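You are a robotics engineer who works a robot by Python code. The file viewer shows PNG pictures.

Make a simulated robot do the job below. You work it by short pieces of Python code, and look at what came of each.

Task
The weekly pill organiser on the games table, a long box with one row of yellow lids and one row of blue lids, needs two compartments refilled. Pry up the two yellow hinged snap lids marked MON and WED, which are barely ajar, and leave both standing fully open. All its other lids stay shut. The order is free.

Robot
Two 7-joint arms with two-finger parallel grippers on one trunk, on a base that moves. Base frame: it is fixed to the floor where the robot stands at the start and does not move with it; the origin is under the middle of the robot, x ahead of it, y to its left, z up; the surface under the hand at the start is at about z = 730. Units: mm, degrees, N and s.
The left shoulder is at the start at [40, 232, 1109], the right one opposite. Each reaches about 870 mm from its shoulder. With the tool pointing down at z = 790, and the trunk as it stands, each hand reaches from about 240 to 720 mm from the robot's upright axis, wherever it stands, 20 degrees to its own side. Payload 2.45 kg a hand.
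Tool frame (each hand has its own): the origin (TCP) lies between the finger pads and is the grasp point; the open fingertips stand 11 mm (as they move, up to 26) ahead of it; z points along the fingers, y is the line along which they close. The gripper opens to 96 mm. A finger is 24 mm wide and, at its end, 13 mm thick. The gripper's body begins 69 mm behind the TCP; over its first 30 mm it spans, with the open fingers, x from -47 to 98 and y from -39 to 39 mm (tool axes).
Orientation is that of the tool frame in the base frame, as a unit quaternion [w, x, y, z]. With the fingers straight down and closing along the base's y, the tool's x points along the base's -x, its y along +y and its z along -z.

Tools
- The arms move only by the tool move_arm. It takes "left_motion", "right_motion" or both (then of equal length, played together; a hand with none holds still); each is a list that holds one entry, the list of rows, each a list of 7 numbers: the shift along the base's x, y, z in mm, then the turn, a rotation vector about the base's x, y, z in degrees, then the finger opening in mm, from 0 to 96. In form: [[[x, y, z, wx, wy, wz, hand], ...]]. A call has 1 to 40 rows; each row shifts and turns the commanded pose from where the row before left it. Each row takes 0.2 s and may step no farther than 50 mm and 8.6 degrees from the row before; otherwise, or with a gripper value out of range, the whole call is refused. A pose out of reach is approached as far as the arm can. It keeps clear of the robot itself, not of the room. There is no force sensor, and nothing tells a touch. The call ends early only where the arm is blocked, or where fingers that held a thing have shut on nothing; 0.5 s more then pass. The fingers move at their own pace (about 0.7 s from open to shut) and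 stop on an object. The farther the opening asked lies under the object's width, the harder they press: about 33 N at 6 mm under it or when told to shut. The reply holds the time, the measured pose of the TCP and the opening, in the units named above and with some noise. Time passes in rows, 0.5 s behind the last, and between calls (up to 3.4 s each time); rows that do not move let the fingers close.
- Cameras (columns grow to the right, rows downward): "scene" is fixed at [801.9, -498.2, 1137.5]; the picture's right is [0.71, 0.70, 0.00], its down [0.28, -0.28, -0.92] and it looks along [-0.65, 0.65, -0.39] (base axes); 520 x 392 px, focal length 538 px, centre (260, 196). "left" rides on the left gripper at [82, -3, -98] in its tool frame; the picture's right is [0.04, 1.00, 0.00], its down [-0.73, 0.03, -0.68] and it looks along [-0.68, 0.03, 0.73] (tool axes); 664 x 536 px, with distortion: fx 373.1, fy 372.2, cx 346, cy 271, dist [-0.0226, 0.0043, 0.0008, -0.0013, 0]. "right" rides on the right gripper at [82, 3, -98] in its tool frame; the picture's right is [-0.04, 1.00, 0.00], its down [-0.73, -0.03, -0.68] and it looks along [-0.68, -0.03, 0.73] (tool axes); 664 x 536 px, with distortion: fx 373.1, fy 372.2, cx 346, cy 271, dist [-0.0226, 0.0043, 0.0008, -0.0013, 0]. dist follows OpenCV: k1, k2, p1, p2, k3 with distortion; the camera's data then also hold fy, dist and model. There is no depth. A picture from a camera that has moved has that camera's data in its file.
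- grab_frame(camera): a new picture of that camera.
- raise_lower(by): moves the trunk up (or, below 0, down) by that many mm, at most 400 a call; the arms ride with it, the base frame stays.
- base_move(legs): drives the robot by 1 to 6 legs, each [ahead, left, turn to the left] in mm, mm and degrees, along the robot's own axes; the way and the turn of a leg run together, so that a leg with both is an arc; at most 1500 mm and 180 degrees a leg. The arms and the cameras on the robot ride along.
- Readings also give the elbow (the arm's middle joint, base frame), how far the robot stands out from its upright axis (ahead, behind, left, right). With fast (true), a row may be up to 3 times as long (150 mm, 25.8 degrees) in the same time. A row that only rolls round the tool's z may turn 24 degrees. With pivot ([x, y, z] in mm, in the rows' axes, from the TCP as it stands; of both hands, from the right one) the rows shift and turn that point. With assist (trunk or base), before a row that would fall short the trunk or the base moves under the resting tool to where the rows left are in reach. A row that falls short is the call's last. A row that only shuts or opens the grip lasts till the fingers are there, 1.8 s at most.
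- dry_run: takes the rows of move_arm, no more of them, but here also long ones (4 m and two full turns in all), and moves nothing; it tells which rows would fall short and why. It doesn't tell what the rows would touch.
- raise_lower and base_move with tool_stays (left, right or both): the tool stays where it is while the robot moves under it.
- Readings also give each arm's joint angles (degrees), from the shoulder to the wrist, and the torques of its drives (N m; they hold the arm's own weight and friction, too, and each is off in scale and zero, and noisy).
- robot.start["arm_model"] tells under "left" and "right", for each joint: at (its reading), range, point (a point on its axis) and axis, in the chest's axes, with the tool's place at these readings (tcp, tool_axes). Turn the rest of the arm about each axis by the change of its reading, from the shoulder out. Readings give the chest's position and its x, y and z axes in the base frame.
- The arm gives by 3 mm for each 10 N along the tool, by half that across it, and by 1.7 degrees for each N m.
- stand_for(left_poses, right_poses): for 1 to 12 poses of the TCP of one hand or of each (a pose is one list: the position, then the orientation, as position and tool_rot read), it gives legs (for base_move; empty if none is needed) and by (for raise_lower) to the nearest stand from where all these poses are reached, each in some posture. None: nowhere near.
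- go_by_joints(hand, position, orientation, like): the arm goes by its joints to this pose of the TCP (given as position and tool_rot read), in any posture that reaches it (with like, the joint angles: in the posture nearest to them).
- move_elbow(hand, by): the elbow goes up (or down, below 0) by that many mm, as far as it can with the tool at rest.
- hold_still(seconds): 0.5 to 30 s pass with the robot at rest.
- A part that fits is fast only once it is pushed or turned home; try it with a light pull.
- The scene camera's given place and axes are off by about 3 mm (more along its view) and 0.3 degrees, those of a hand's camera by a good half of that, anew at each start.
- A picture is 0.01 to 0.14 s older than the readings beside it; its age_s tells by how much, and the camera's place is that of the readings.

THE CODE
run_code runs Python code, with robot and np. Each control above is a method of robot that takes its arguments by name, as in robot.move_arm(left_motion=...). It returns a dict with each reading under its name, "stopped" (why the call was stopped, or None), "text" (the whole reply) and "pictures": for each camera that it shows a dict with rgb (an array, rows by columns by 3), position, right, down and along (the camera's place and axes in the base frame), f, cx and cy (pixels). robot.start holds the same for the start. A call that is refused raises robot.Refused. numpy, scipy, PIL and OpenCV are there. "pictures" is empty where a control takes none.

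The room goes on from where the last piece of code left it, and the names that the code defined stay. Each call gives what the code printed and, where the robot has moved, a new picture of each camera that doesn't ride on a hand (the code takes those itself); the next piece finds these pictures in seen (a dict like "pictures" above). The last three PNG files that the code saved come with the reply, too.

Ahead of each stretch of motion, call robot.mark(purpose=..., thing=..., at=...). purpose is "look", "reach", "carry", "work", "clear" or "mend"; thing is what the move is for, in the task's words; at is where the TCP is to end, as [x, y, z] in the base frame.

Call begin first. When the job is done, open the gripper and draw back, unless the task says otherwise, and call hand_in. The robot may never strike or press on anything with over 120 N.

Request:
begin()

```text
The code runs in /workdir/runs/start0.
time_s: 0.0
left_position: [445.1, 82.2, 1023.0]
left_tool_rot: [0.0, 0.0, 1.0, 0.001]
left_opening: 95.9
left_joint angles: [93.3, 27.1, -66.2, 106.4, -85.5, 112.4, -100.3]
left_joint torques: [19.02, 0.21, 6.15, -0.39, 0.05, -0.15, 0.17]
left_elbow: [356.7, 364.9, 1108.7]
right_position: [325.5, -203.5, 984.7]
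right_tool_rot: [0.001, 0.0, 1.0, 0.0]
right_opening: 96.0
right_joint angles: [77.2, 50.8, -50.6, 138.0, -79.0, 115.1, -94.4]
right_joint torques: [12.3, 1.78, 6.28, -0.68, 0.02, 0.0, -0.02]
right_elbow: [270.6, -484.7, 1053.2]
trunk travel left (down, up): [-278.0, 289.0]
robot x, y, heading: [3.4, -0.5, 0.0]
stands out: [492.0, 276.0, 435.0, 562.0]
chest position: [24.8, -1.0, 1110.1]
chest axes: [[0.995, 0.0001, -0.1], [0.0, 1.0, 0.0009], [0.1, -0.0009, 0.995]]
at 0 s; pictures: scene
```

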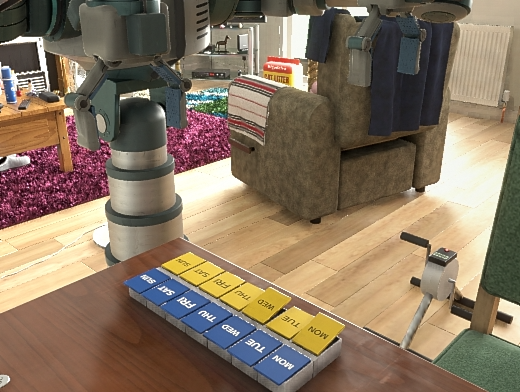

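```python
from PIL import Image
import cv2, json
print(robot.start.keys())
print(robot.start['arm_model'])
pics={}
for c in ['scene','left','right']:
    r=robot.grab_frame(camera=c)
    p=r['pictures'][c]; pics[c]=p
    print(c,{k:v for k,v in p.items() if k!='rgb'})
    im=Image.fromarray(p['rgb'])
    if c=='scene':
        im=im.crop((100,220,380,392)).resize((1400,860),Image.LANCZOS)
    im.save(c+'.png')
```

```text
dict_keys(['stopped', 'text', 'time_s', 'left_position', 'left_tool_rot', 'left_opening', 'left_joint angles', 'left_joint torques', 'left_elbow', 'right_position', 'right_tool_rot', 'right_opening', 'right_joint angles', 'right_joint torques', 'right_elbow', 'trunk travel left (down, up)', 'robot x, y, heading', 'stands out', 'chest position', 'chest axes', 'pictures', 'arm_model'])
{'left': {'at': [93.3, 27.1, -66.24, 106.38, -85.48, 112.35, -100.28], 'range': [[-66.0, 170.0], [-23.0, 147.0], [-147.0, 147.0], [2.0, 144.0], [-164.0, 164.0], [-115.0, 115.0], [-172.0, 172.0]], 'point': [[15.2, 162.4, 0.8], [15.2, 233.4, 0.7], [106.7, 280.3, 6.3], [332.1, 364.9, 32.5], [374.0, 279.0, 77.9], [400.9, 83.0, 163.1], [406.6, 83.0, 108.4]], 'axis': [[-0.0001, -1.0, 0.0009], [-0.0618, 0.0009, 0.9981], [-0.8886, -0.4555, -0.0546], [0.2397, -0.3595, -0.9018], [-0.1247, 0.9098, -0.3958], [0.9787, 0.1783, 0.1016], [-0.1034, 0.0006, 0.9946]], 'slides': [False, False, False, False, False, False, False], 'tcp': [422.2, 82.9, -42.4], 'tool_axes': [[-0.9946, 0.0001, -0.1034], [0.0002, 1.0, -0.0006], [0.1034, -0.0006, -0.9946]]}, 'right': {'at': [77.17, 50.84, -50.57, 138.05, -79.03, 115.14, -94.4], 'range': [[-66.0, 170.0], [-23.0, 147.0], [-147.0, 147.0], [2.0, 144.0], [-164.0, 164.0], [-115.0, 115.0], [-172.0, 172.0]], 'point': [[15.2, -160.4, 1.1], [15.2, -231.4, 1.1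], [78.6, -311.3, -13.0], [248.7, -482.7, -31.0], [280.1, -395.9, 20.7], [285.5, -201.3, 113.0], [291.2, -201.4, 58.3]], 'axis': [[-0.0001, -1.0, 0.0009], [-0.218, -0.0008, -0.9759], [0.6162, -0.7756, -0.137], [-0.3122, -0.4003, 0.8616], [0.0251, 0.9031, 0.4287], [-0.9917, 0.0765, -0.1031], [0.1033, -0.0011, -0.9946]], 'slides': [False, False, False, False, False, False, False], 'tcp': [306.9, -201.6, -92.4], 'tool_axes': [[-0.9947, -0.0002, -0.1033], [-0.0001, 1.0, -0.0011], [0.1033, -0.0011, -0.9946]]}}
scene {'position': array([ 801.9, -498.2, 1137.5]), 'right': array([0.711 , 0.7032, 0.    ]), 'down': array([ 0.2774, -0.2805, -0.9189]), 'along': array([-0.6462,  0.6533, -0.3945]), 'f': 538.5, 'cx': 260.0, 'cy': 196.0, 'age_s': 0.042}
left {'position': array([ 363.8,   76.3, 1120.6]), 'right': array([-4.020e-02,  9.992e-01,  5.000e-04]), 'down': array([0.7342, 0.0292, 0.6783]), 'along': array([ 0.6778,  0.0277, -0.7348]), 'f': 373.1, 'cx': 346.0, 'cy': 271.0, 'fy': 372.2, 'dist': array([-0.0226,  0.0043,  0.0008, -0.0013,  0.    ]), 'model': 'radial', 'age_s': 0.043}
right {'position': array([ 242.6, -198.4, 1082. ]), 'right': array([0.0389, 0.9992, 0.0014]), 'down': array([ 0.7334, -0.0295,  0.6792]), 'along': array([ 0.6787, -0.0254, -0.734 ]), 'f': 373.1, 'cx': 346.0, 'cy': 271.0, 'fy': 372.2, 'dist': array([-0.0226,  0.0043,  0.0008, -0.0013,  0.    ]), 'model': 'radial', 'age_s': 0.031}
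at 0 s; pictures: scene.png, left.png, right.png
```

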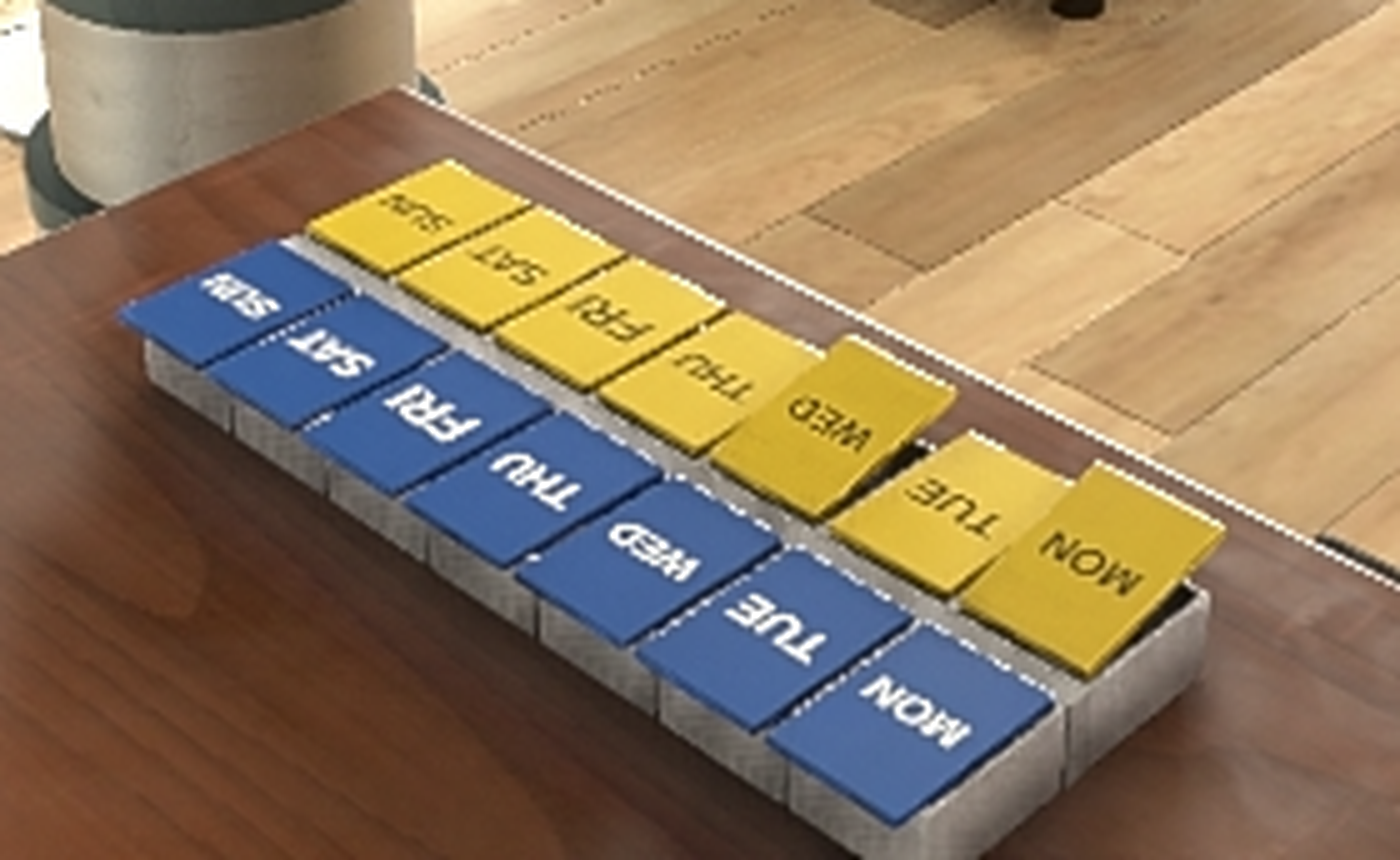

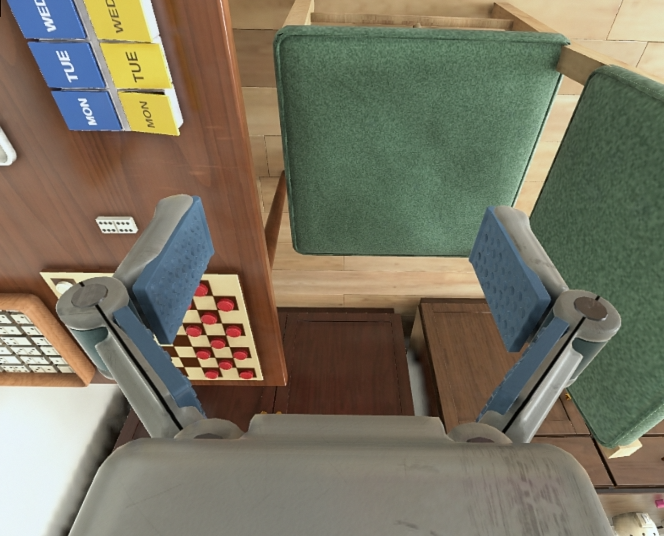

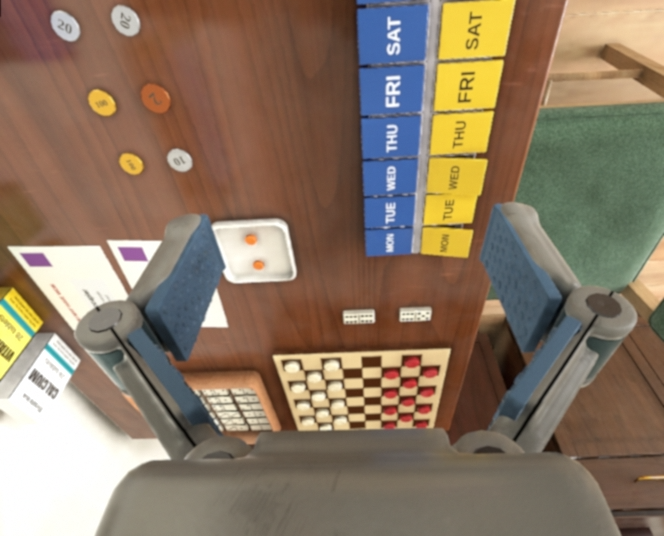

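```python
from PIL import ImageDraw
def zoom(p,box,s,name,grid=10):
    im=Image.fromarray(p['rgb']).crop(box).resize(((box[2]-box[0])*s,(box[3]-box[1])*s),Image.BICUBIC)
    d=ImageDraw.Draw(im)
    if grid:
        for x in range((box[0]//grid+1)*grid,box[2],grid):
            X=(x-box[0]+0.5)*s
            d.line([(X,0),(X,8)],fill=(255,0,0)); d.text((X+2,8),str(x),fill=(255,0,0))
            for y in range((box[1]//grid+1)*grid,box[3],grid):
                Y=(y-box[1]+0.5)*s
                d.ellipse([X-1,Y-1,X+1,Y+1],fill=(255,0,0))
        for y in range((box[1]//grid+1)*grid,box[3],grid):
            Y=(y-box[1]+0.5)*s
            d.line([(0,Y),(8,Y)],fill=(255,0,0)); d.text((10,Y-5),str(y),fill=(255,0,0))
    im.save(name)
zoom(pics['scene'],(225,275,355,392),9,'a.png')
zoom(pics['left'],(10,0,200,150),6,'b.png')
zoom(pics['right'],(345,100,515,270),6,'c.png')
```

```text
at 0 s; pictures: a.png, b.png, c.png
```

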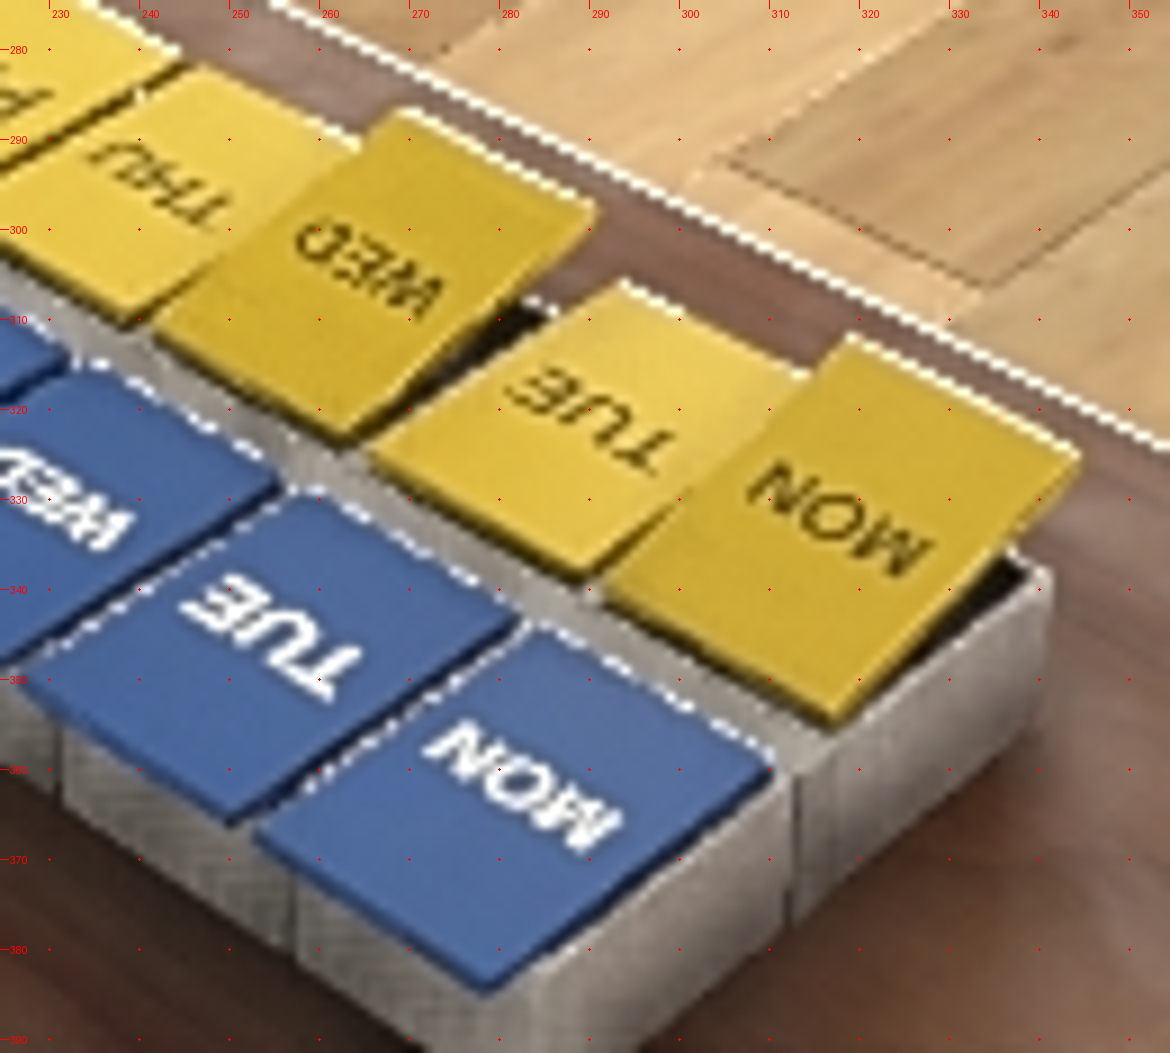

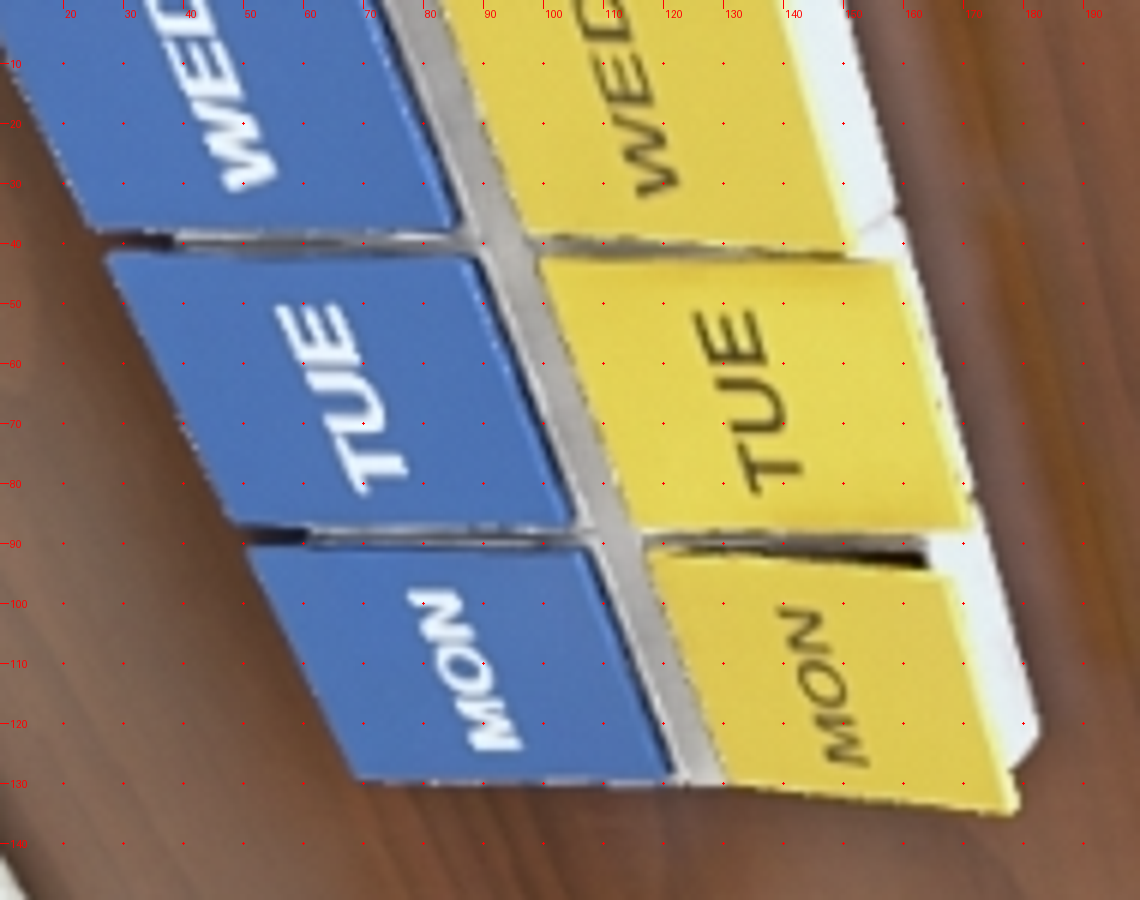

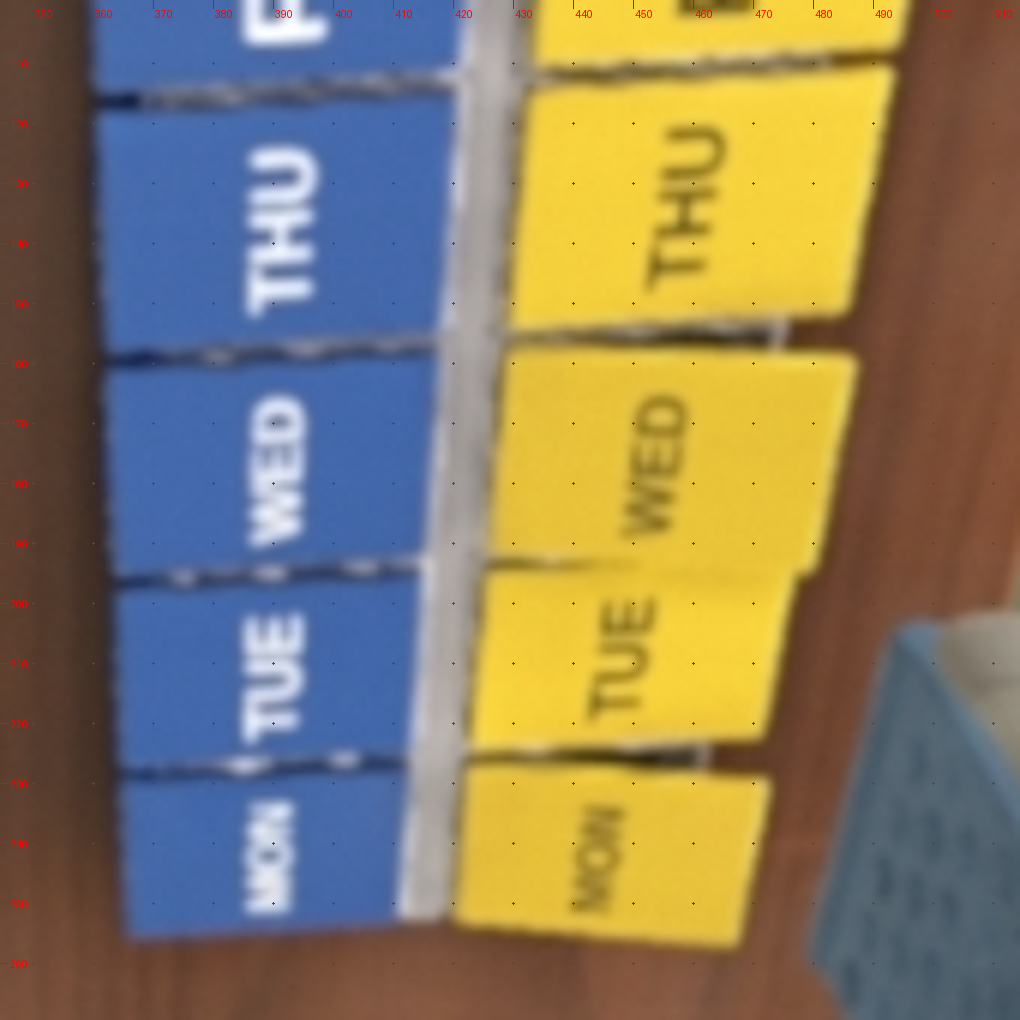

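```python
def ray(p,u,v):
    K=np.array([[p['f'],0,p['cx']],[0,p.get('fy',p['f']),p['cy']],[0,0,1.]])
    d=np.array(p.get('dist',np.zeros(5)),float)
    x,y=cv2.undistortPoints(np.array([[[u,v]]],float),K,d)[0,0]
    r=x*np.array(p['right'])+y*np.array(p['down'])+np.array(p['along'])
    return np.array(p['position'],float),r/np.linalg.norm(r)
def proj(p,P):
    P=np.atleast_2d(P).astype(float)
    K=np.array([[p['f'],0,p['cx']],[0,p.get('fy',p['f']),p['cy']],[0,0,1.]])
    d=np.array(p.get('dist',np.zeros(5)),float)
    Rm=np.array([p['right'],p['down'],p['along']])
    Q=(P-p['position'])@Rm.T
    return cv2.projectPoints(Q,np.zeros(3),np.zeros(3),K,d)[0][:,0]
def tri(obs):
    A=np.zeros((3,3));b=np.zeros(3)
    for p,uv in obs:
        o,r=ray(p,*uv); M=np.eye(3)-np.outer(r,r); A+=M;b+=M@o
    X=np.linalg.solve(A,b)
    return X,[np.round(proj(p,X)[0]-uv,1) for p,uv in obs]
def onz(p,uv,z):
    o,r=ray(p,*uv); return o+r*(z-o[2])/r[2]
S,L,Rr=pics['scene'],pics['left'],pics['right']
pts={
'yMON tip far':[(S,(344.6,325.3)),(L,(178.5,135.2)),(Rr,(467.5,257.3))],
'yMON tip near':[(S,(319,311.7)),(L,(166.5,95.2)),(Rr,(472.8,229.2))],
'yMON hinge far':[(S,(317,353.8)),(L,(131,130)),(Rr,(420,253))],
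'yMON hinge near':[(S,(291.5,339.5)),(L,(117.3,91.5)),(Rr,(422.3,226.8))],
'yWED tip far':[(S,(290.8,297.5)),(L,(151,42)),(Rr,(480,195.3))],
'yWED tip near':[(S,(268.5,286.3)),(Rr,(487.3,158.8))],
'yWED hinge far':[(S,(262.3,322.7)),(L,(97.8,38.5)),(Rr,(425.5,193))],
'yWED hinge near':[(S,(241.3,310.8)),(Rr,(428.7,157.3))],
'yTUE tip near':[(S,(293.5,305.7)),(L,(158.5,43.5))],
'yTUE tip far':[(Rr,(471.7,222.5)),(L,(171,88))],
'yTUE hinge far':[(S,(289,338)),(L,(115.7,87.7)),(Rr,(422.5,224))],
'bMON hinge far':[(S,(310.5,358.7)),(L,(120.5,129)),(Rr,(410.7,253.3))],
'bMON tip far':[(S,(278.5,383.8)),(L,(68.7,129.3)),(Rr,(365.7,256))],
'bMON tip near':[(S,(252.7,366.8)),(L,(50.3,90.7)),(Rr,(364.5,229.7))],
'bTUE tip far':[(S,(250,365)),(L,(48,86.5)),(Rr,(364.2,227.5))],
'box corner top far y+':[(S,(341.5,338.5)),(L,(175,128))],
'box corner bot far y+':[(S,(340,355.5)),(L,(182.7,121.5))],
}
P={}
for k,o in pts.items():
    X,e=tri(o);P[k]=X;print(k,np.round(X,1),e)
for uv in [(462.5,225),(475.5,155)]:
    print(onz(Rr,uv,750),onz(Rr,uv,755))
for uv in [(565,0),(520,190),(455,400)]:
    print('edge',onz(Rr,uv,730))
print(onz(S,(180.5,237),730), onz(S,(189.5,252),755),onz(S,(123.8,283),755))
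```

```text
yMON tip far [517.6 -76.6 767.3] [array([-0.7, -2. ]), array([3.3, 1. ]), array([-3.1, -0.3])]
yMON tip near [480.3 -77.4 767. ] [array([-1.4, -1.6]), array([4.2, 0.8]), array([-3. ,  0.7])]
yMON hinge far [ 518.6 -126.9  756.9] [array([-1.2, -1.6]), array([3.4, 1.2]), array([-2.3,  0. ])]
yMON hinge near [ 482.5 -127.6  756.1] [array([-1.3, -1.5]), array([3.8, 1.4]), array([-2.2,  0.2])]
yWED tip far [438.1 -78.6 767.7] [array([-0.9, -1.9]), array([4.2, 1.4]), array([-3.4,  0.1])]
yWED tip near [401.1 -76.2 764.1] [array([ 0.8, -0.6]), array([-1.2, -0.8])]
yWED hinge far [ 439.4 -128.7  757.1] [array([-0.5, -1.6]), array([3.3, 1.8]), array([-2.3, -0.5])]
yWED hinge near [ 403.6 -127.   753.1] [array([ 0.4, -0.3]), array([-0.6, -0.4])]
yTUE tip near [442.3 -79.5 756. ] [array([-1.7, -0.3]), array([2.2, 2.2])]
yTUE tip far [473.7 -76.1 763.9] [array([-0.3,  0.6]), array([ 0.3, -0.7])]
yTUE hinge far [ 479.  -127.7  756.2] [array([-1.3, -1.5]), array([3.8, 1.2]), array([-2.2,  0.3])]
bMON hinge far [ 518.4 -137.4  756.5] [array([-1.2, -1.7]), array([3.4, 1.6]), array([-2.2, -0.3])]
bMON tip far [ 520.  -188.6  757. ] [array([-1.1, -1.8]), array([3.7, 1.5]), array([-2.1, -0.3])]
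bMON tip near [ 483.7 -189.4  756.5] [array([-1.5, -1.6]), array([4.2, 1.6]), array([-1.9,  0.1])]
bTUE tip far [ 480.1 -189.7  756.9] [array([-1.4, -1.6]), array([4.1, 1.8]), array([-1.9, -0.1])]
box corner top far y+ [518.5 -86.  752.2] [array([-2.8, -0.1]), array([2.5, 2.6])]
box corner bot far y+ [519.8 -86.7 729.6] [array([-1.9, -0.1]), array([1.6, 1.7])]
[486.10778903 -80.06424193 750.        ] [482.44050305 -81.84640696 755.        ]
[404.69211487 -81.56928009 750.        ] [402.25096856 -83.32877889 755.        ]
edge [287.15321274 -28.93742078 730.        ]
edge [456.43552872 -18.54345022 730.        ]
edge [911.92744936 -15.81216047 730.        ]
[161.38832159 -34.84236117 730.        ] [247.39145091 -82.91126054 755.        ] [ 251.55496145 -195.18709251  755.        ]
at 0 s; pictures: none, as the robot has not moved
```

```python
from scipy.spatial.transform import Rotation as Ro
def q2R(q): return Ro.from_quat([q[1],q[2],q[3],q[0]])
def R2q(R):
    q=R.as_quat(); return [q[3],q[0],q[1],q[2]]
st=robot.start
print('chair',tri([(S,(481,287)),(L,(598,66))]), tri([(S,(470,329)),(L,(560,68))]))
zoom(L,(450,185,640,375),6,'a.png')
zoom(L,(45,180,235,370),6,'b.png')
zoom(S,(330,0,470,100),8,'c.png')
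T0=np.array(st['left_position']);R0=q2R(st['left_tool_rot'])
def toolray(p,uv,T,R):
    o,r=ray(p,*uv); return R.inv().apply(o-T),R.inv().apply(r)
for uv,y in [((488,207),48),((470,260),48),((509,352),48),((552,297),48),((198,196),-48),((214,253),-48),((171,345),-48)]:
    o,r=toolray(L,uv,T0,R0); print(uv,np.round(o+r*(y-o[1])/r[1],1))
for uv in [(590,307),(92,293),(622,320),(527,216)]:
    o,r=toolray(L,uv,T0,R0); print(uv,np.round(o+r*(12-o[0])/r[0],1))
Rw=Ro.from_euler('z',1.3,degrees=True)*Ro.from_euler('x',-60,degrees=True)*Ro.from_quat([0,1,0,0])
tipT=np.array([0,48,11.])
def tcp_for(tip,R=Rw): return np.array(tip)-R.apply(tipT)
rv=(Rw*R0.inv()).as_rotvec(degrees=True)
W=[tcp_for(t) for t in [(499,-50,765),(499,-81,757),(500,-95,788),(500,-140,799),(420,-50,790),(420,-81,757),(420,-140,799)]]
rows=[list(W[0]-T0)+list(rv)+[96]]+[list(W[i]-W[i-1])+[0,0,0,96] for i in range(1,len(W))]
print(robot.dry_run(left_motion=[rows])['text'])
```

```text
chair (array([483.07697042, 423.93321514, 569.067797  ]), [array([-1.1,  0.4]), array([0.6, 1.4])]) (array([495.36773724, 403.49385135, 493.55367758]), [array([ 5.2, -1.8]), array([-3.1, -6.1])])
(488, 207) [10.  48.  15.9]
(470, 260) [-14.9  48.   15.5]
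(509, 352) [-12.   48.  -30.9]
(552, 297) [ 16.4  48.  -34.4]
(198, 196) [ 20.2 -48.    0. ]
(214, 253) [ -3.  -48.    0.9]
(171, 345) [ -0.1 -48.  -39.8]
(590, 307) [ 12.   60.5 -33.4]
(92, 293) [ 12.  -66.5 -33.4]
(622, 320) [ 12.   66.9 -37.6]
(527, 216) [12.  58.7  8.1]
every row is in reach
at 0 s; pictures: scene, a.png, b.png, c.png
```

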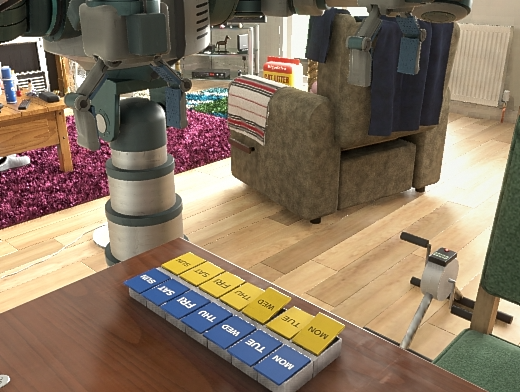

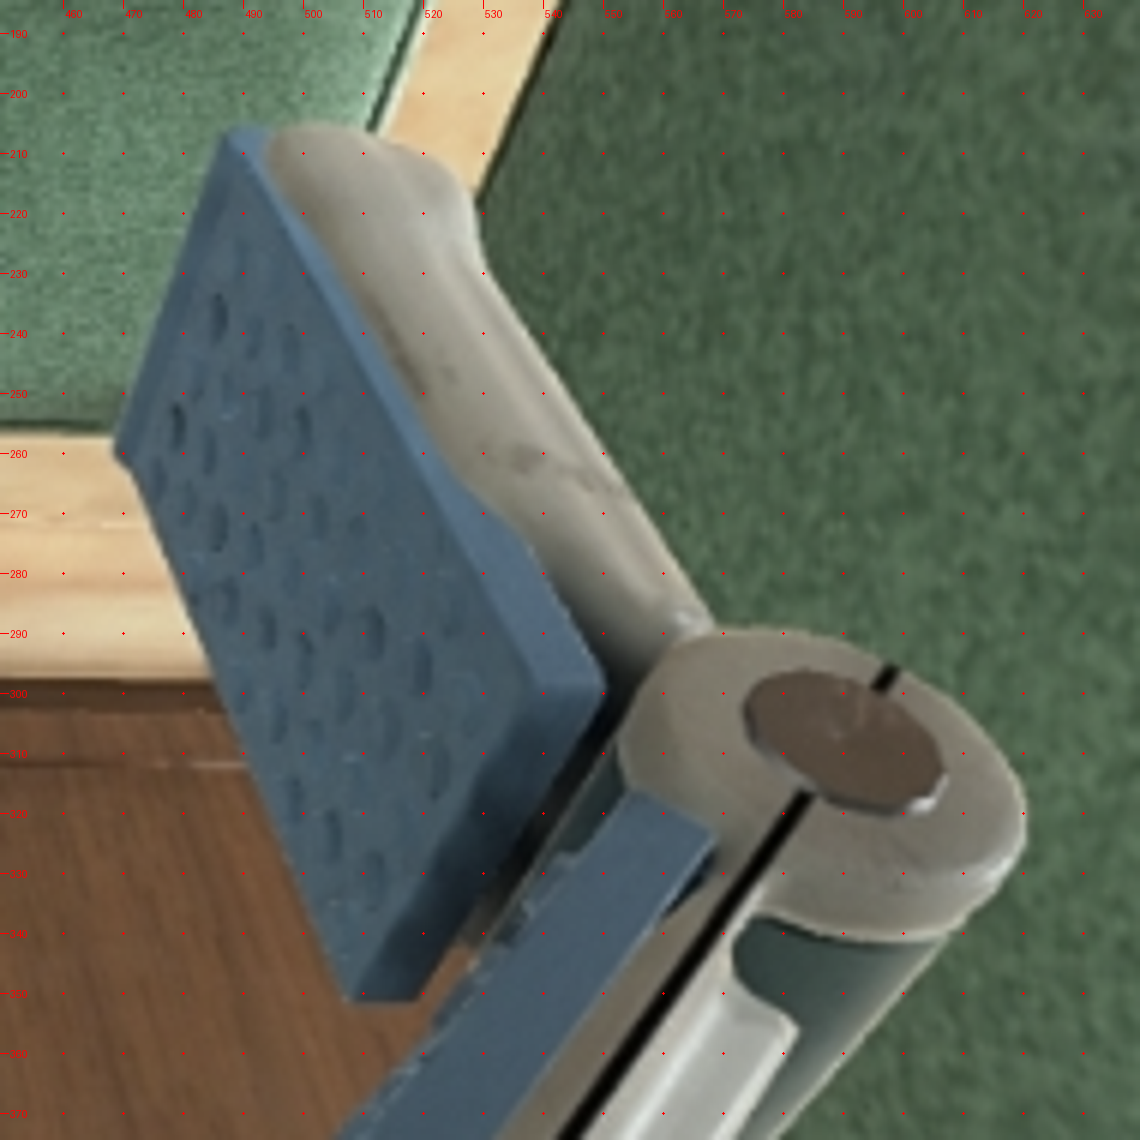

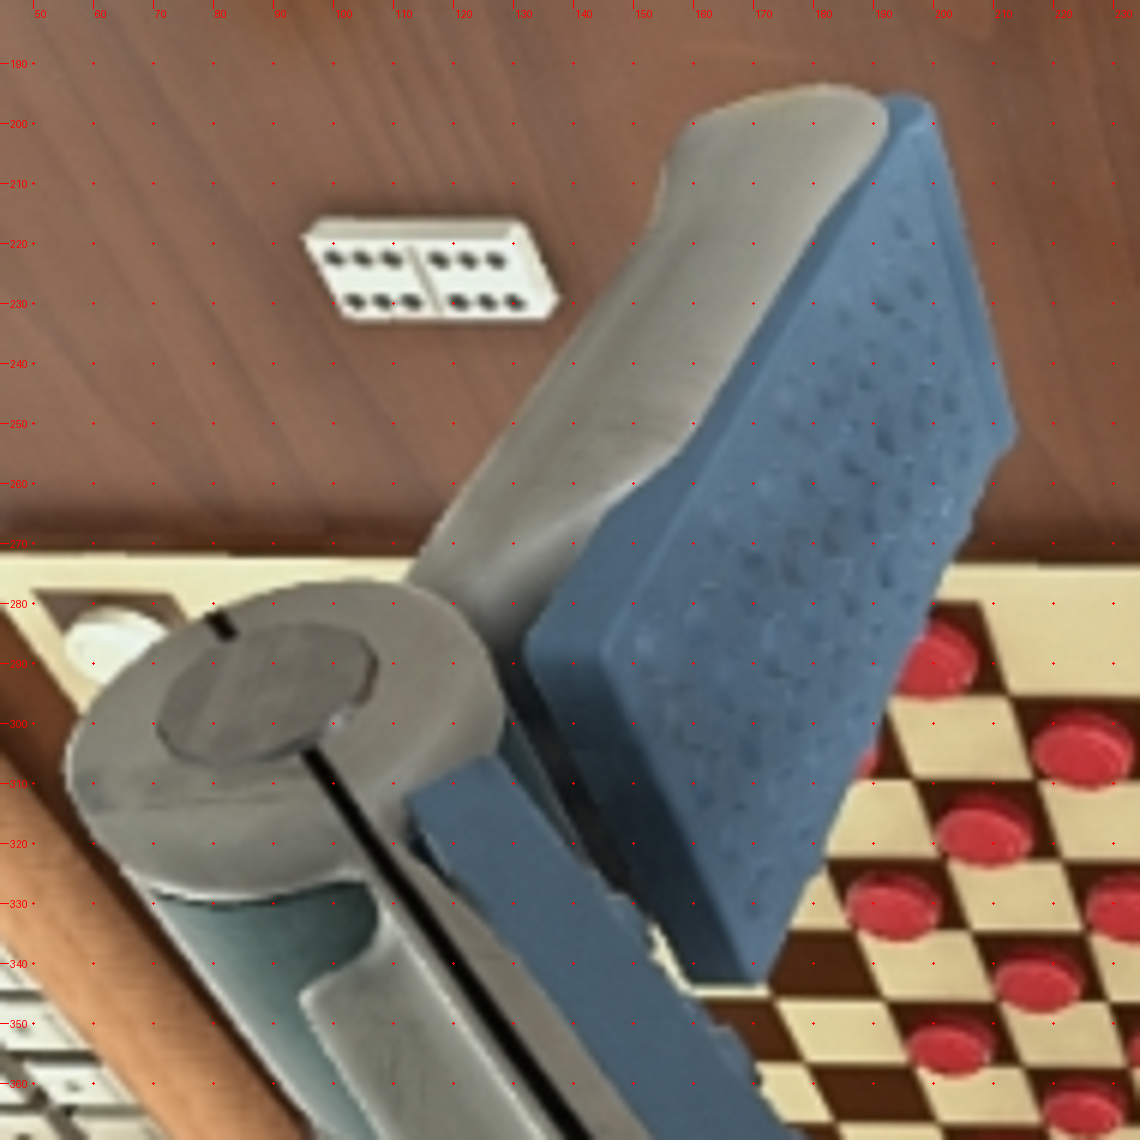

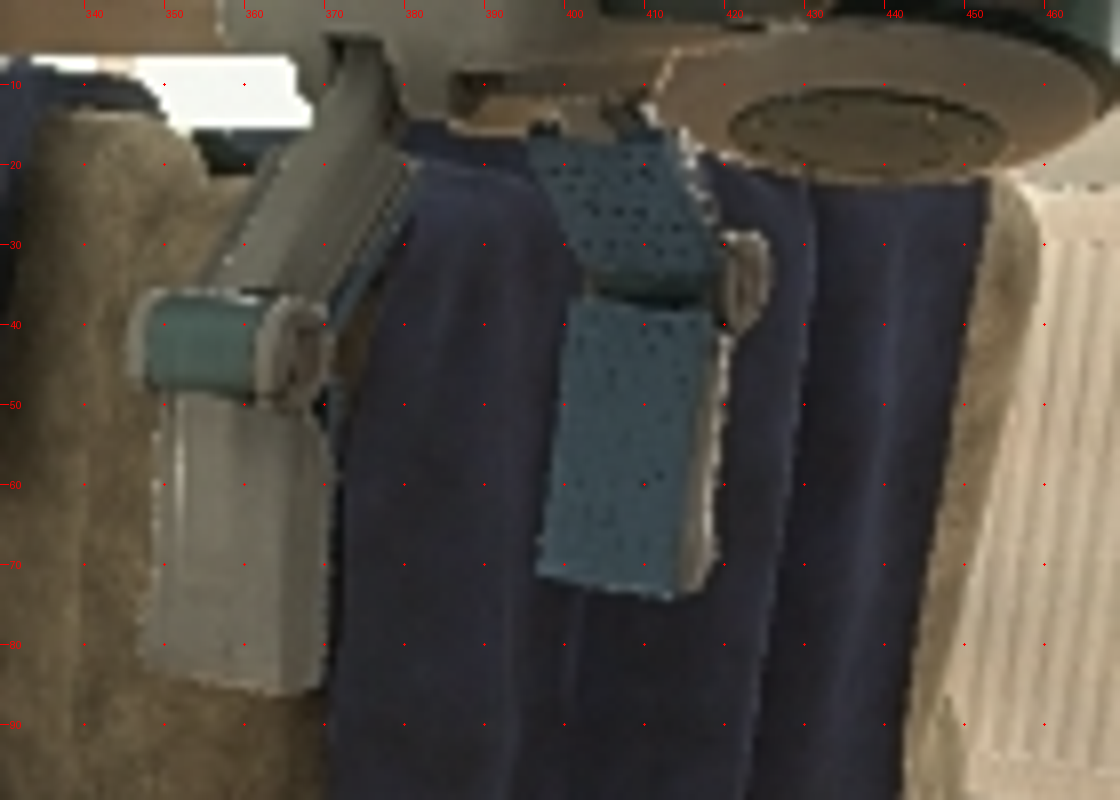

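```python
from scipy.optimize import least_squares
def mount(p,T,R):
    return R.inv().apply(p['position']-T), R.inv().as_matrix()@np.array([p['right'],p['down'],p['along']]).T
ms=[]
for i in range(6):
    r=robot.grab_frame(camera='left')
    T=np.array(r.get('left_position',T0)); R=q2R(r.get('left_tool_rot',st['left_tool_rot']))
    ms.append(mount(r['pictures']['left'],T,R)); print(T,r['pictures']['left']['position'],np.round(ms[-1][0],2))
m0=np.mean([m[0] for m in ms],0); M0=Ro.from_matrix(np.mean([m[1] for m in ms],0))
print(np.round(M0.as_matrix().T,4))
def mk(p,pos,Rm):
    q=dict(p); q['position']=np.array(pos); A=Rm.as_matrix(); q['right'],q['down'],q['along']=A[:,0],A[:,1],A[:,2]; return q
pairs=[((486.5,207),(199.8,197.5),(12,48,11),(1,.5,1)),((468.3,259),(213.7,251.5),(-12,48,11),(1,.5,1)),((507.3,351.3),(172,343.5),(-12,48,-35),(3,1,10)),((550.5,299),(131.7,287.5),(12,52,-30),(3,5,10)),((590,308),(89,295),(14,62,-35),(5,10,10))]
def res(x):
    c=mk(L,m0+x[:3],Ro.from_rotvec(x[3:6],degrees=True)*M0); o=list(x[:3]/2)+list(x[3:6]/0.2)
    for i,(a,b,X,s) in enumerate(pairs):
        d=x[6+3*i:9+3*i]; Y=np.array(X)+d
        o+=list(d/np.array(s))+list((proj(c,Y)[0]-a)/0.7)+list((proj(c,Y*[1,-1,1])[0]-b)/0.7)
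    return o
f=least_squares(res,np.zeros(6+3*len(pairs)))
print(np.round(m0+f.x[:3],2),np.round(f.x[3:6],2),f.cost)
for i,p_ in enumerate(pairs): print(np.round(np.array(p_[2])+f.x[6+3*i:9+3*i],1))
dm=f.x[:3].copy(); dM=Ro.from_rotvec(f.x[3:6],degrees=True)
def fixL(p):
    Rc=Ro.from_matrix(np.array([p['right'],p['down'],p['along']]).T); Rt=Rc*M0.inv()
    return mk(p,p['position']+Rt.apply(dm),Rt*dM*M0)
L2=fixL(L)
for k,o in pts.items():
    X,e=tri([((L2 if p is L else p),uv) for p,uv in o]);P[k]=X;print(k,np.round(X,1),e)
print(proj(S,T0+R0.apply([[12,48,11],[-12,48,11],[-12,-48,11],[-12,-61,11],[12,-61,11]])))
```

```text
[ 445.1   82.2 1023. ] [ 363.8   76.3 1120.6] [ 81.3   -5.7  -97.61]
[ 445.1   82.2 1023. ] [ 363.8   76.3 1120.6] [ 81.3   -5.7  -97.61]
[ 445.1   82.2 1023. ] [ 363.8   76.3 1120.6] [ 81.3   -5.7  -97.61]
[ 445.1   82.2 1023. ] [ 363.8   76.3 1120.6] [ 81.3   -5.7  -97.61]
[ 445.1   82.2 1023. ] [ 363.8   76.3 1120.6] [ 81.3   -5.7  -97.61]
[ 445.1   82.2 1023. ] [ 363.8   76.3 1120.6] [ 81.3   -5.7  -97.61]
[[ 0.0402  0.9992  0.0015]
 [-0.7342  0.0306 -0.6783]
 [-0.6778  0.0262  0.7348]]
[ 79.45  -2.45 -96.52] [-0.14 -0.01  0.01] 3.0838300122163003
[11.9 48.1 10.7]
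[-11.7  48.2  11. ]
[ -9.5  48.4 -32.8]
[ 12.2  52.6 -32. ]
[ 12.9  61.  -35.4]
yMON tip far [518.5 -74.7 765.8] [array([ 0.9, -1.3]), array([ 0.8, -0.2]), array([-1.9, -0.6])]
yMON tip near [481.1 -75.5 765.4] [array([ 0.1, -0.9]), array([ 1.4, -0.6]), array([-1.8,  0.4])]
yMON hinge far [ 519.5 -125.2  755.3] [array([ 0.4, -0.7]), array([0.7, 0.1]), array([-1. , -0.3])]
yMON hinge near [ 483.4 -125.9  754.4] [array([ 0.2, -0.6]), array([0.8, 0.1]), array([-1. , -0.2])]
yWED tip far [438.9 -76.8 766. ] [array([ 0.6, -1. ]), array([ 1.1, -0.4]), array([-2.1, -0.2])]
yWED tip near [401.1 -76.2 764.1] [array([ 0.8, -0.6]), array([-1.2, -0.8])]
yWED hinge far [ 440.2 -127.1  755.3] [array([ 1. , -0.6]), array([-0.1,  0.1]), array([-1.1, -0.8])]
yWED hinge near [ 403.6 -127.   753.1] [array([ 0.4, -0.3]), array([-0.6, -0.4])]
yTUE tip near [442.6 -76.8 754.4] [array([-0.1, -0. ]), array([0.1, 0.1])]
yTUE tip far [477.2 -73.9 758.5] [array([-0.1,  0.2]), array([ 0.1, -0.3])]
yTUE hinge far [ 479.8 -126.1  754.5] [array([ 0.2, -0.6]), array([ 0.7, -0.2]), array([-1.,  0.])]
bMON hinge far [ 519.3 -135.7  754.9] [array([ 0.4, -0.8]), array([0.5, 0.5]), array([-1. , -0.7])]
bMON tip far [ 521.  -187.2  755.4] [array([ 0.6, -0.8]), array([0.5, 0.5]), array([-0.9, -0.7])]
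bMON tip near [ 484.6 -188.   754.7] [array([ 0.1, -0.5]), array([0.7, 0.3]), array([-0.7, -0.2])]
bTUE tip far [ 481.  -188.3  755.1] [array([ 0.2, -0.5]), array([0.6, 0.5]), array([-0.6, -0.5])]
box corner top far y+ [518.8 -83.1 750.6] [array([-1., -0.]), array([0.9, 0.9])]
box corner bot far y+ [520.2 -83.8 727.9] [array([-0.1, -0. ]), array([0.1, 0.1])]
[[398.56144574  70.04301245]
 [415.16571241  72.43259212]
 [372.22260713  83.48620865]
 [365.7312556   85.15709179]
 [348.46647306  82.181912  ]]
at 0 s; pictures: none, as the robot has not moved
```

```python
cmdT=T0.copy(); cmdR=R0
last=None
def play(poses,op=96,dry=False):
    global cmdT,cmdR,last
    rows=[];T=cmdT;R=cmdR
    for t,r in poses:
        rows.append([float(v) for v in list(t-T)+list((r*R.inv()).as_rotvec(degrees=True))+[op]]);T=t;R=r
    if dry: return robot.dry_run(left_motion=[rows])['text']
    last=robot.move_arm(left_motion=[rows]); cmdT,cmdR=T,R
    Tm=np.array(last['left_position']);Rm=q2R(last['left_tool_rot'])
    print('stopped',last['stopped'],'tip',np.round(Tm+Rm.apply(tipT),1),'cmd tip',np.round(cmdT+cmdR.apply(tipT),1),'roterr',np.round((Rm*cmdR.inv()).as_rotvec(degrees=True),2))
    print(last['left_joint angles'],last['left_joint torques'],last['left_elbow'])
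    return last
def shot():
    r=robot.grab_frame(camera='left'); s=robot.grab_frame(camera='scene')
    return fixL(r['pictures']['left']), s['pictures']['scene']
T1=tcp_for((499,-38,778))
n=12; poses=[]
for i in range(1,n+1):
    u=i/n; s=3*u*u-2*u**3
    poses.append((T0+(T1-T0)*s+np.array([0,20,0])*np.sin(np.pi*s),Ro.from_rotvec(rv*s,degrees=True)*R0))
t=play(poses,dry=True);print(t)
if 'every row' in t:
    robot.mark(purpose='reach',thing='yellow MON lid',at=[float(v) for v in T1])
    play(poses)
    L3,S3=shot()
    Image.fromarray(L3['rgb']).resize((1328,1072),Image.BICUBIC).save('a.png')
    zoom(S3,(260,230,440,392),6,'b.png')
```

```text
every row is in reach
stopped None tip [497.3 -38.8 778.7] cmd tip [499. -38. 778.] roterr [-0.16  0.17 -0.08]
[53.7, 27.9, -61.3, 93.9, -85.9, 49.6, -137.4] [17.98, 0.49, 5.23, 6.54, 0.6, -1.04, 0.23] [285.7, 368.0, 911.1]
at 4 s; pictures: scene, a.png, b.png
```

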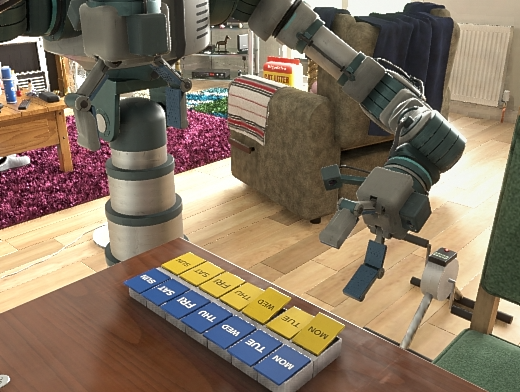

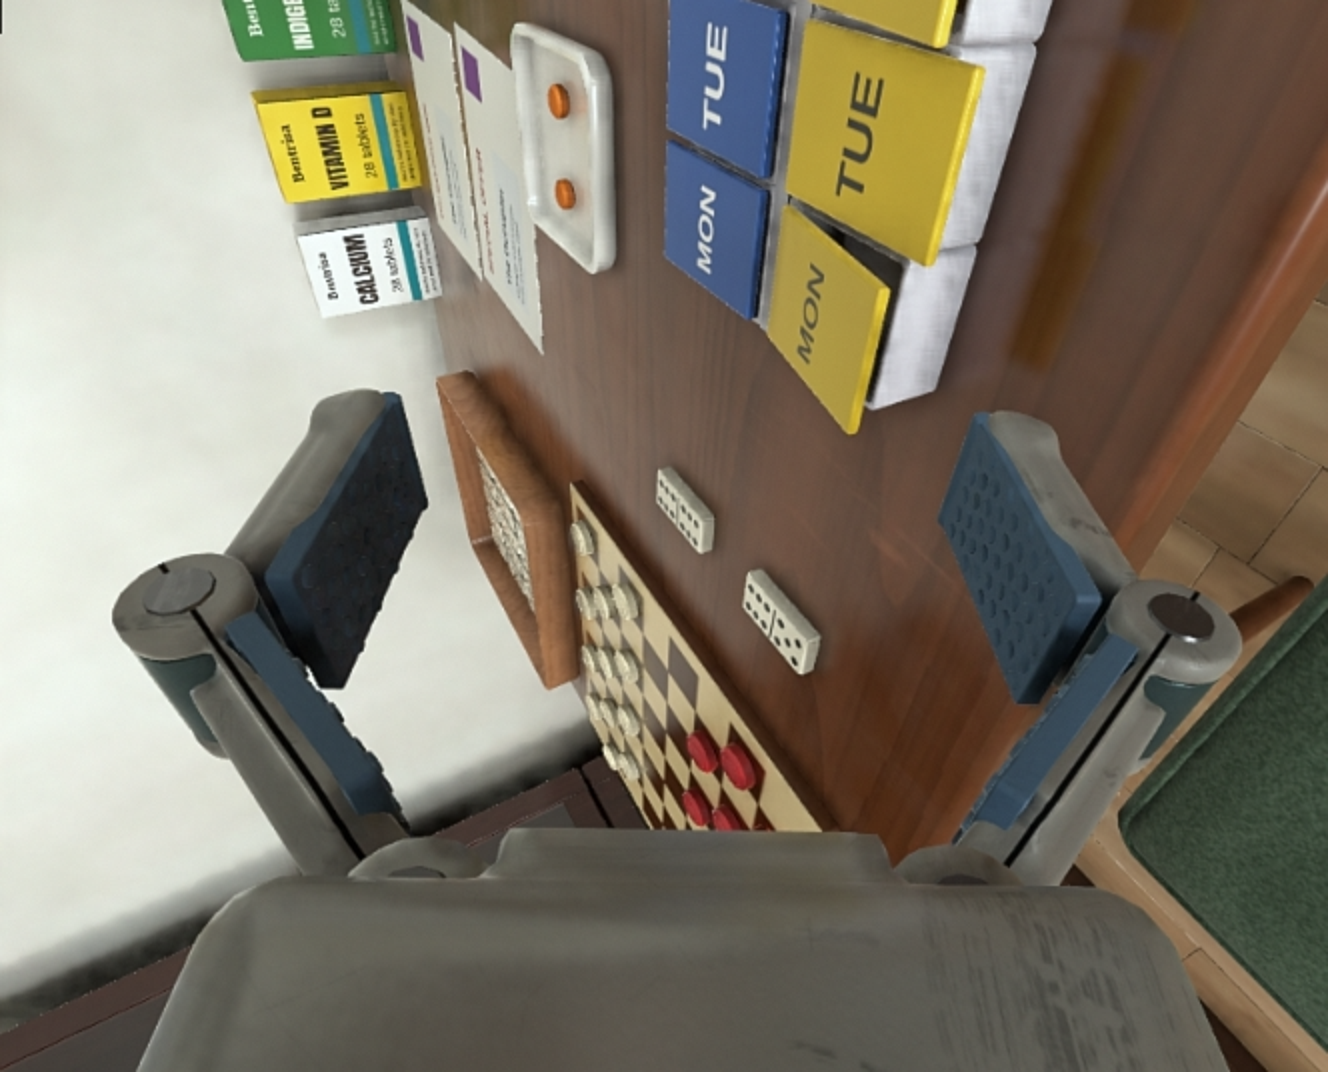

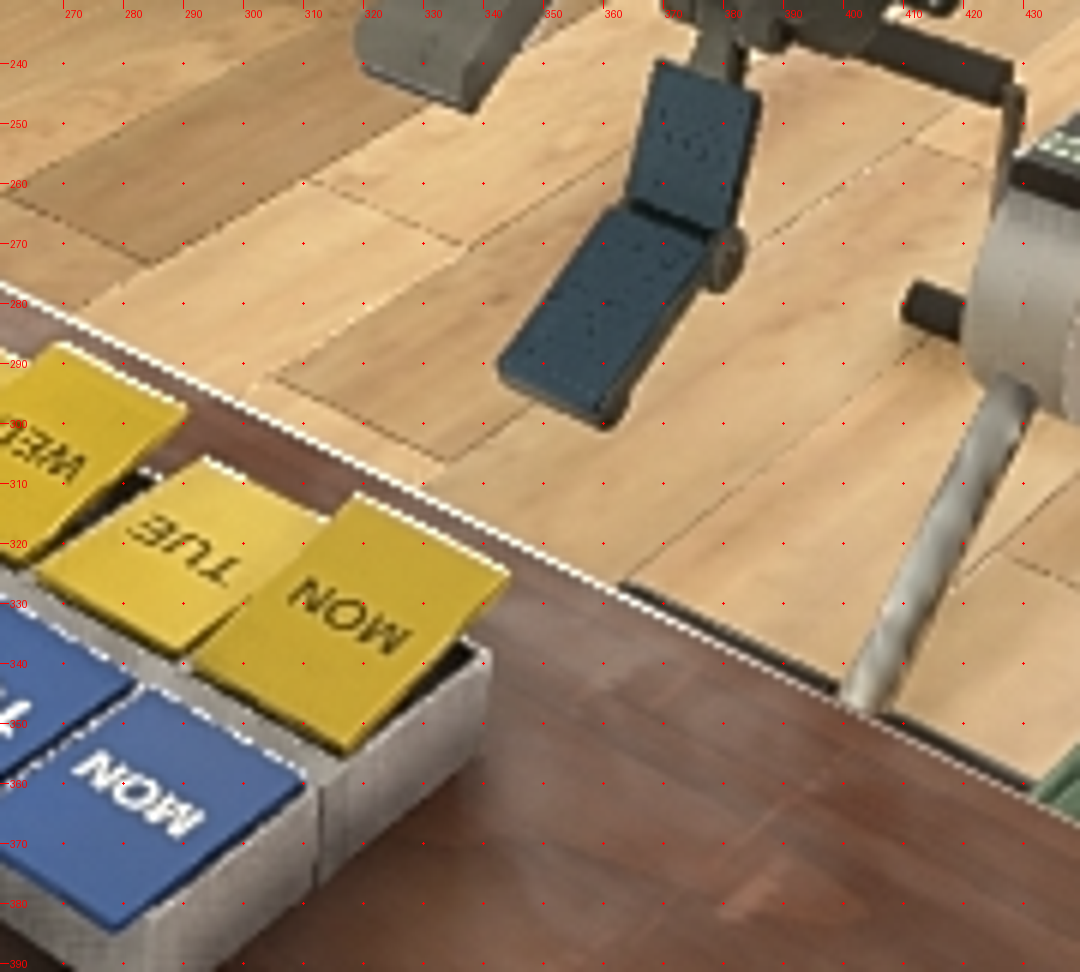

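```python
zoom(L3,(370,90,510,230),8,'a.png')
zoom(L3,(390,0,530,100),8,'b.png')
Tm=np.array(last['left_position']);Rm=q2R(last['left_tool_rot'])
C=Tm+Rm.apply([[12,48,11],[-12,48,11]])
print(C,proj(S3,C),proj(L3,C))
for k in P: print(k,np.round(proj(L3,P[k])[0],1))
print(last['text'])
```

```text
[[485.35081243 -39.01685929 778.72895926]
 [509.34524077 -38.50513058 778.65451027]] [[341.54187602 290.23767722]
 [358.36662879 298.11606852]] [[483.77465312 207.36888547]
 [465.55609536 260.52926716]]
yMON tip far [427.1 220.3]
yMON tip near [445.3 144.1]
yMON hinge far [384.8 169. ]
yMON hinge near [394.4 103.3]
yWED tip far [471.1  21.6]
yWED tip near [ 517.3 -145.1]
yWED hinge far [405.3  -0.7]
yWED hinge near [ 426.1 -121.8]
yTUE tip near [492.2  32.7]
yTUE tip far [463.  133.5]
yTUE hinge far [395.   95.9]
bMON hinge far [375.2 160.5]
bMON tip far [332.3 129.3]
bMON tip near [334.3  70.2]
bTUE tip far [333.7  63.7]
box corner top far y+ [439.9 204.1]
box corner bot far y+ [471.1 195.3]
time_s: 3.6
left_position: [497.8, -53.1, 825.8]
left_tool_rot: [0.004, -0.01, 0.865, -0.501]
left_opening: 95.9
left_joint angles: [53.7, 27.9, -61.3, 93.9, -85.9, 49.6, -137.4]
left_joint torques: [17.98, 0.49, 5.23, 6.54, 0.6, -1.04, 0.23]
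left_elbow: [285.7, 368.0, 911.1]
right_position: [325.7, -203.2, 984.5]
right_tool_rot: [0.0, 0.0, 1.0, 0.001]
right_opening: 96.0
right_joint angles: [77.0, 50.8, -50.6, 138.0, -79.1, 115.1, -94.5]
right_joint torques: [12.24, 2.06, 6.32, -0.62, 0.02, 0.03, -0.02]
right_elbow: [270.6, -484.7, 1053.2]
left joints allow a turn about the tool's z of: [30.0, -360.0]
trunk travel left (down, up): [-278.0, 289.0]
robot x, y, heading: [3.4, -0.5, 0.0]
stands out: [551.0, 276.0, 447.0, 562.0]
chest position: [24.6, -1.0, 1110.6]
chest axes: [[0.995, 0.0001, -0.0994], [0.0, 1.0, 0.0009], [0.0994, -0.0009, 0.995]]
at 4 s; pictures: a.png, b.png
```

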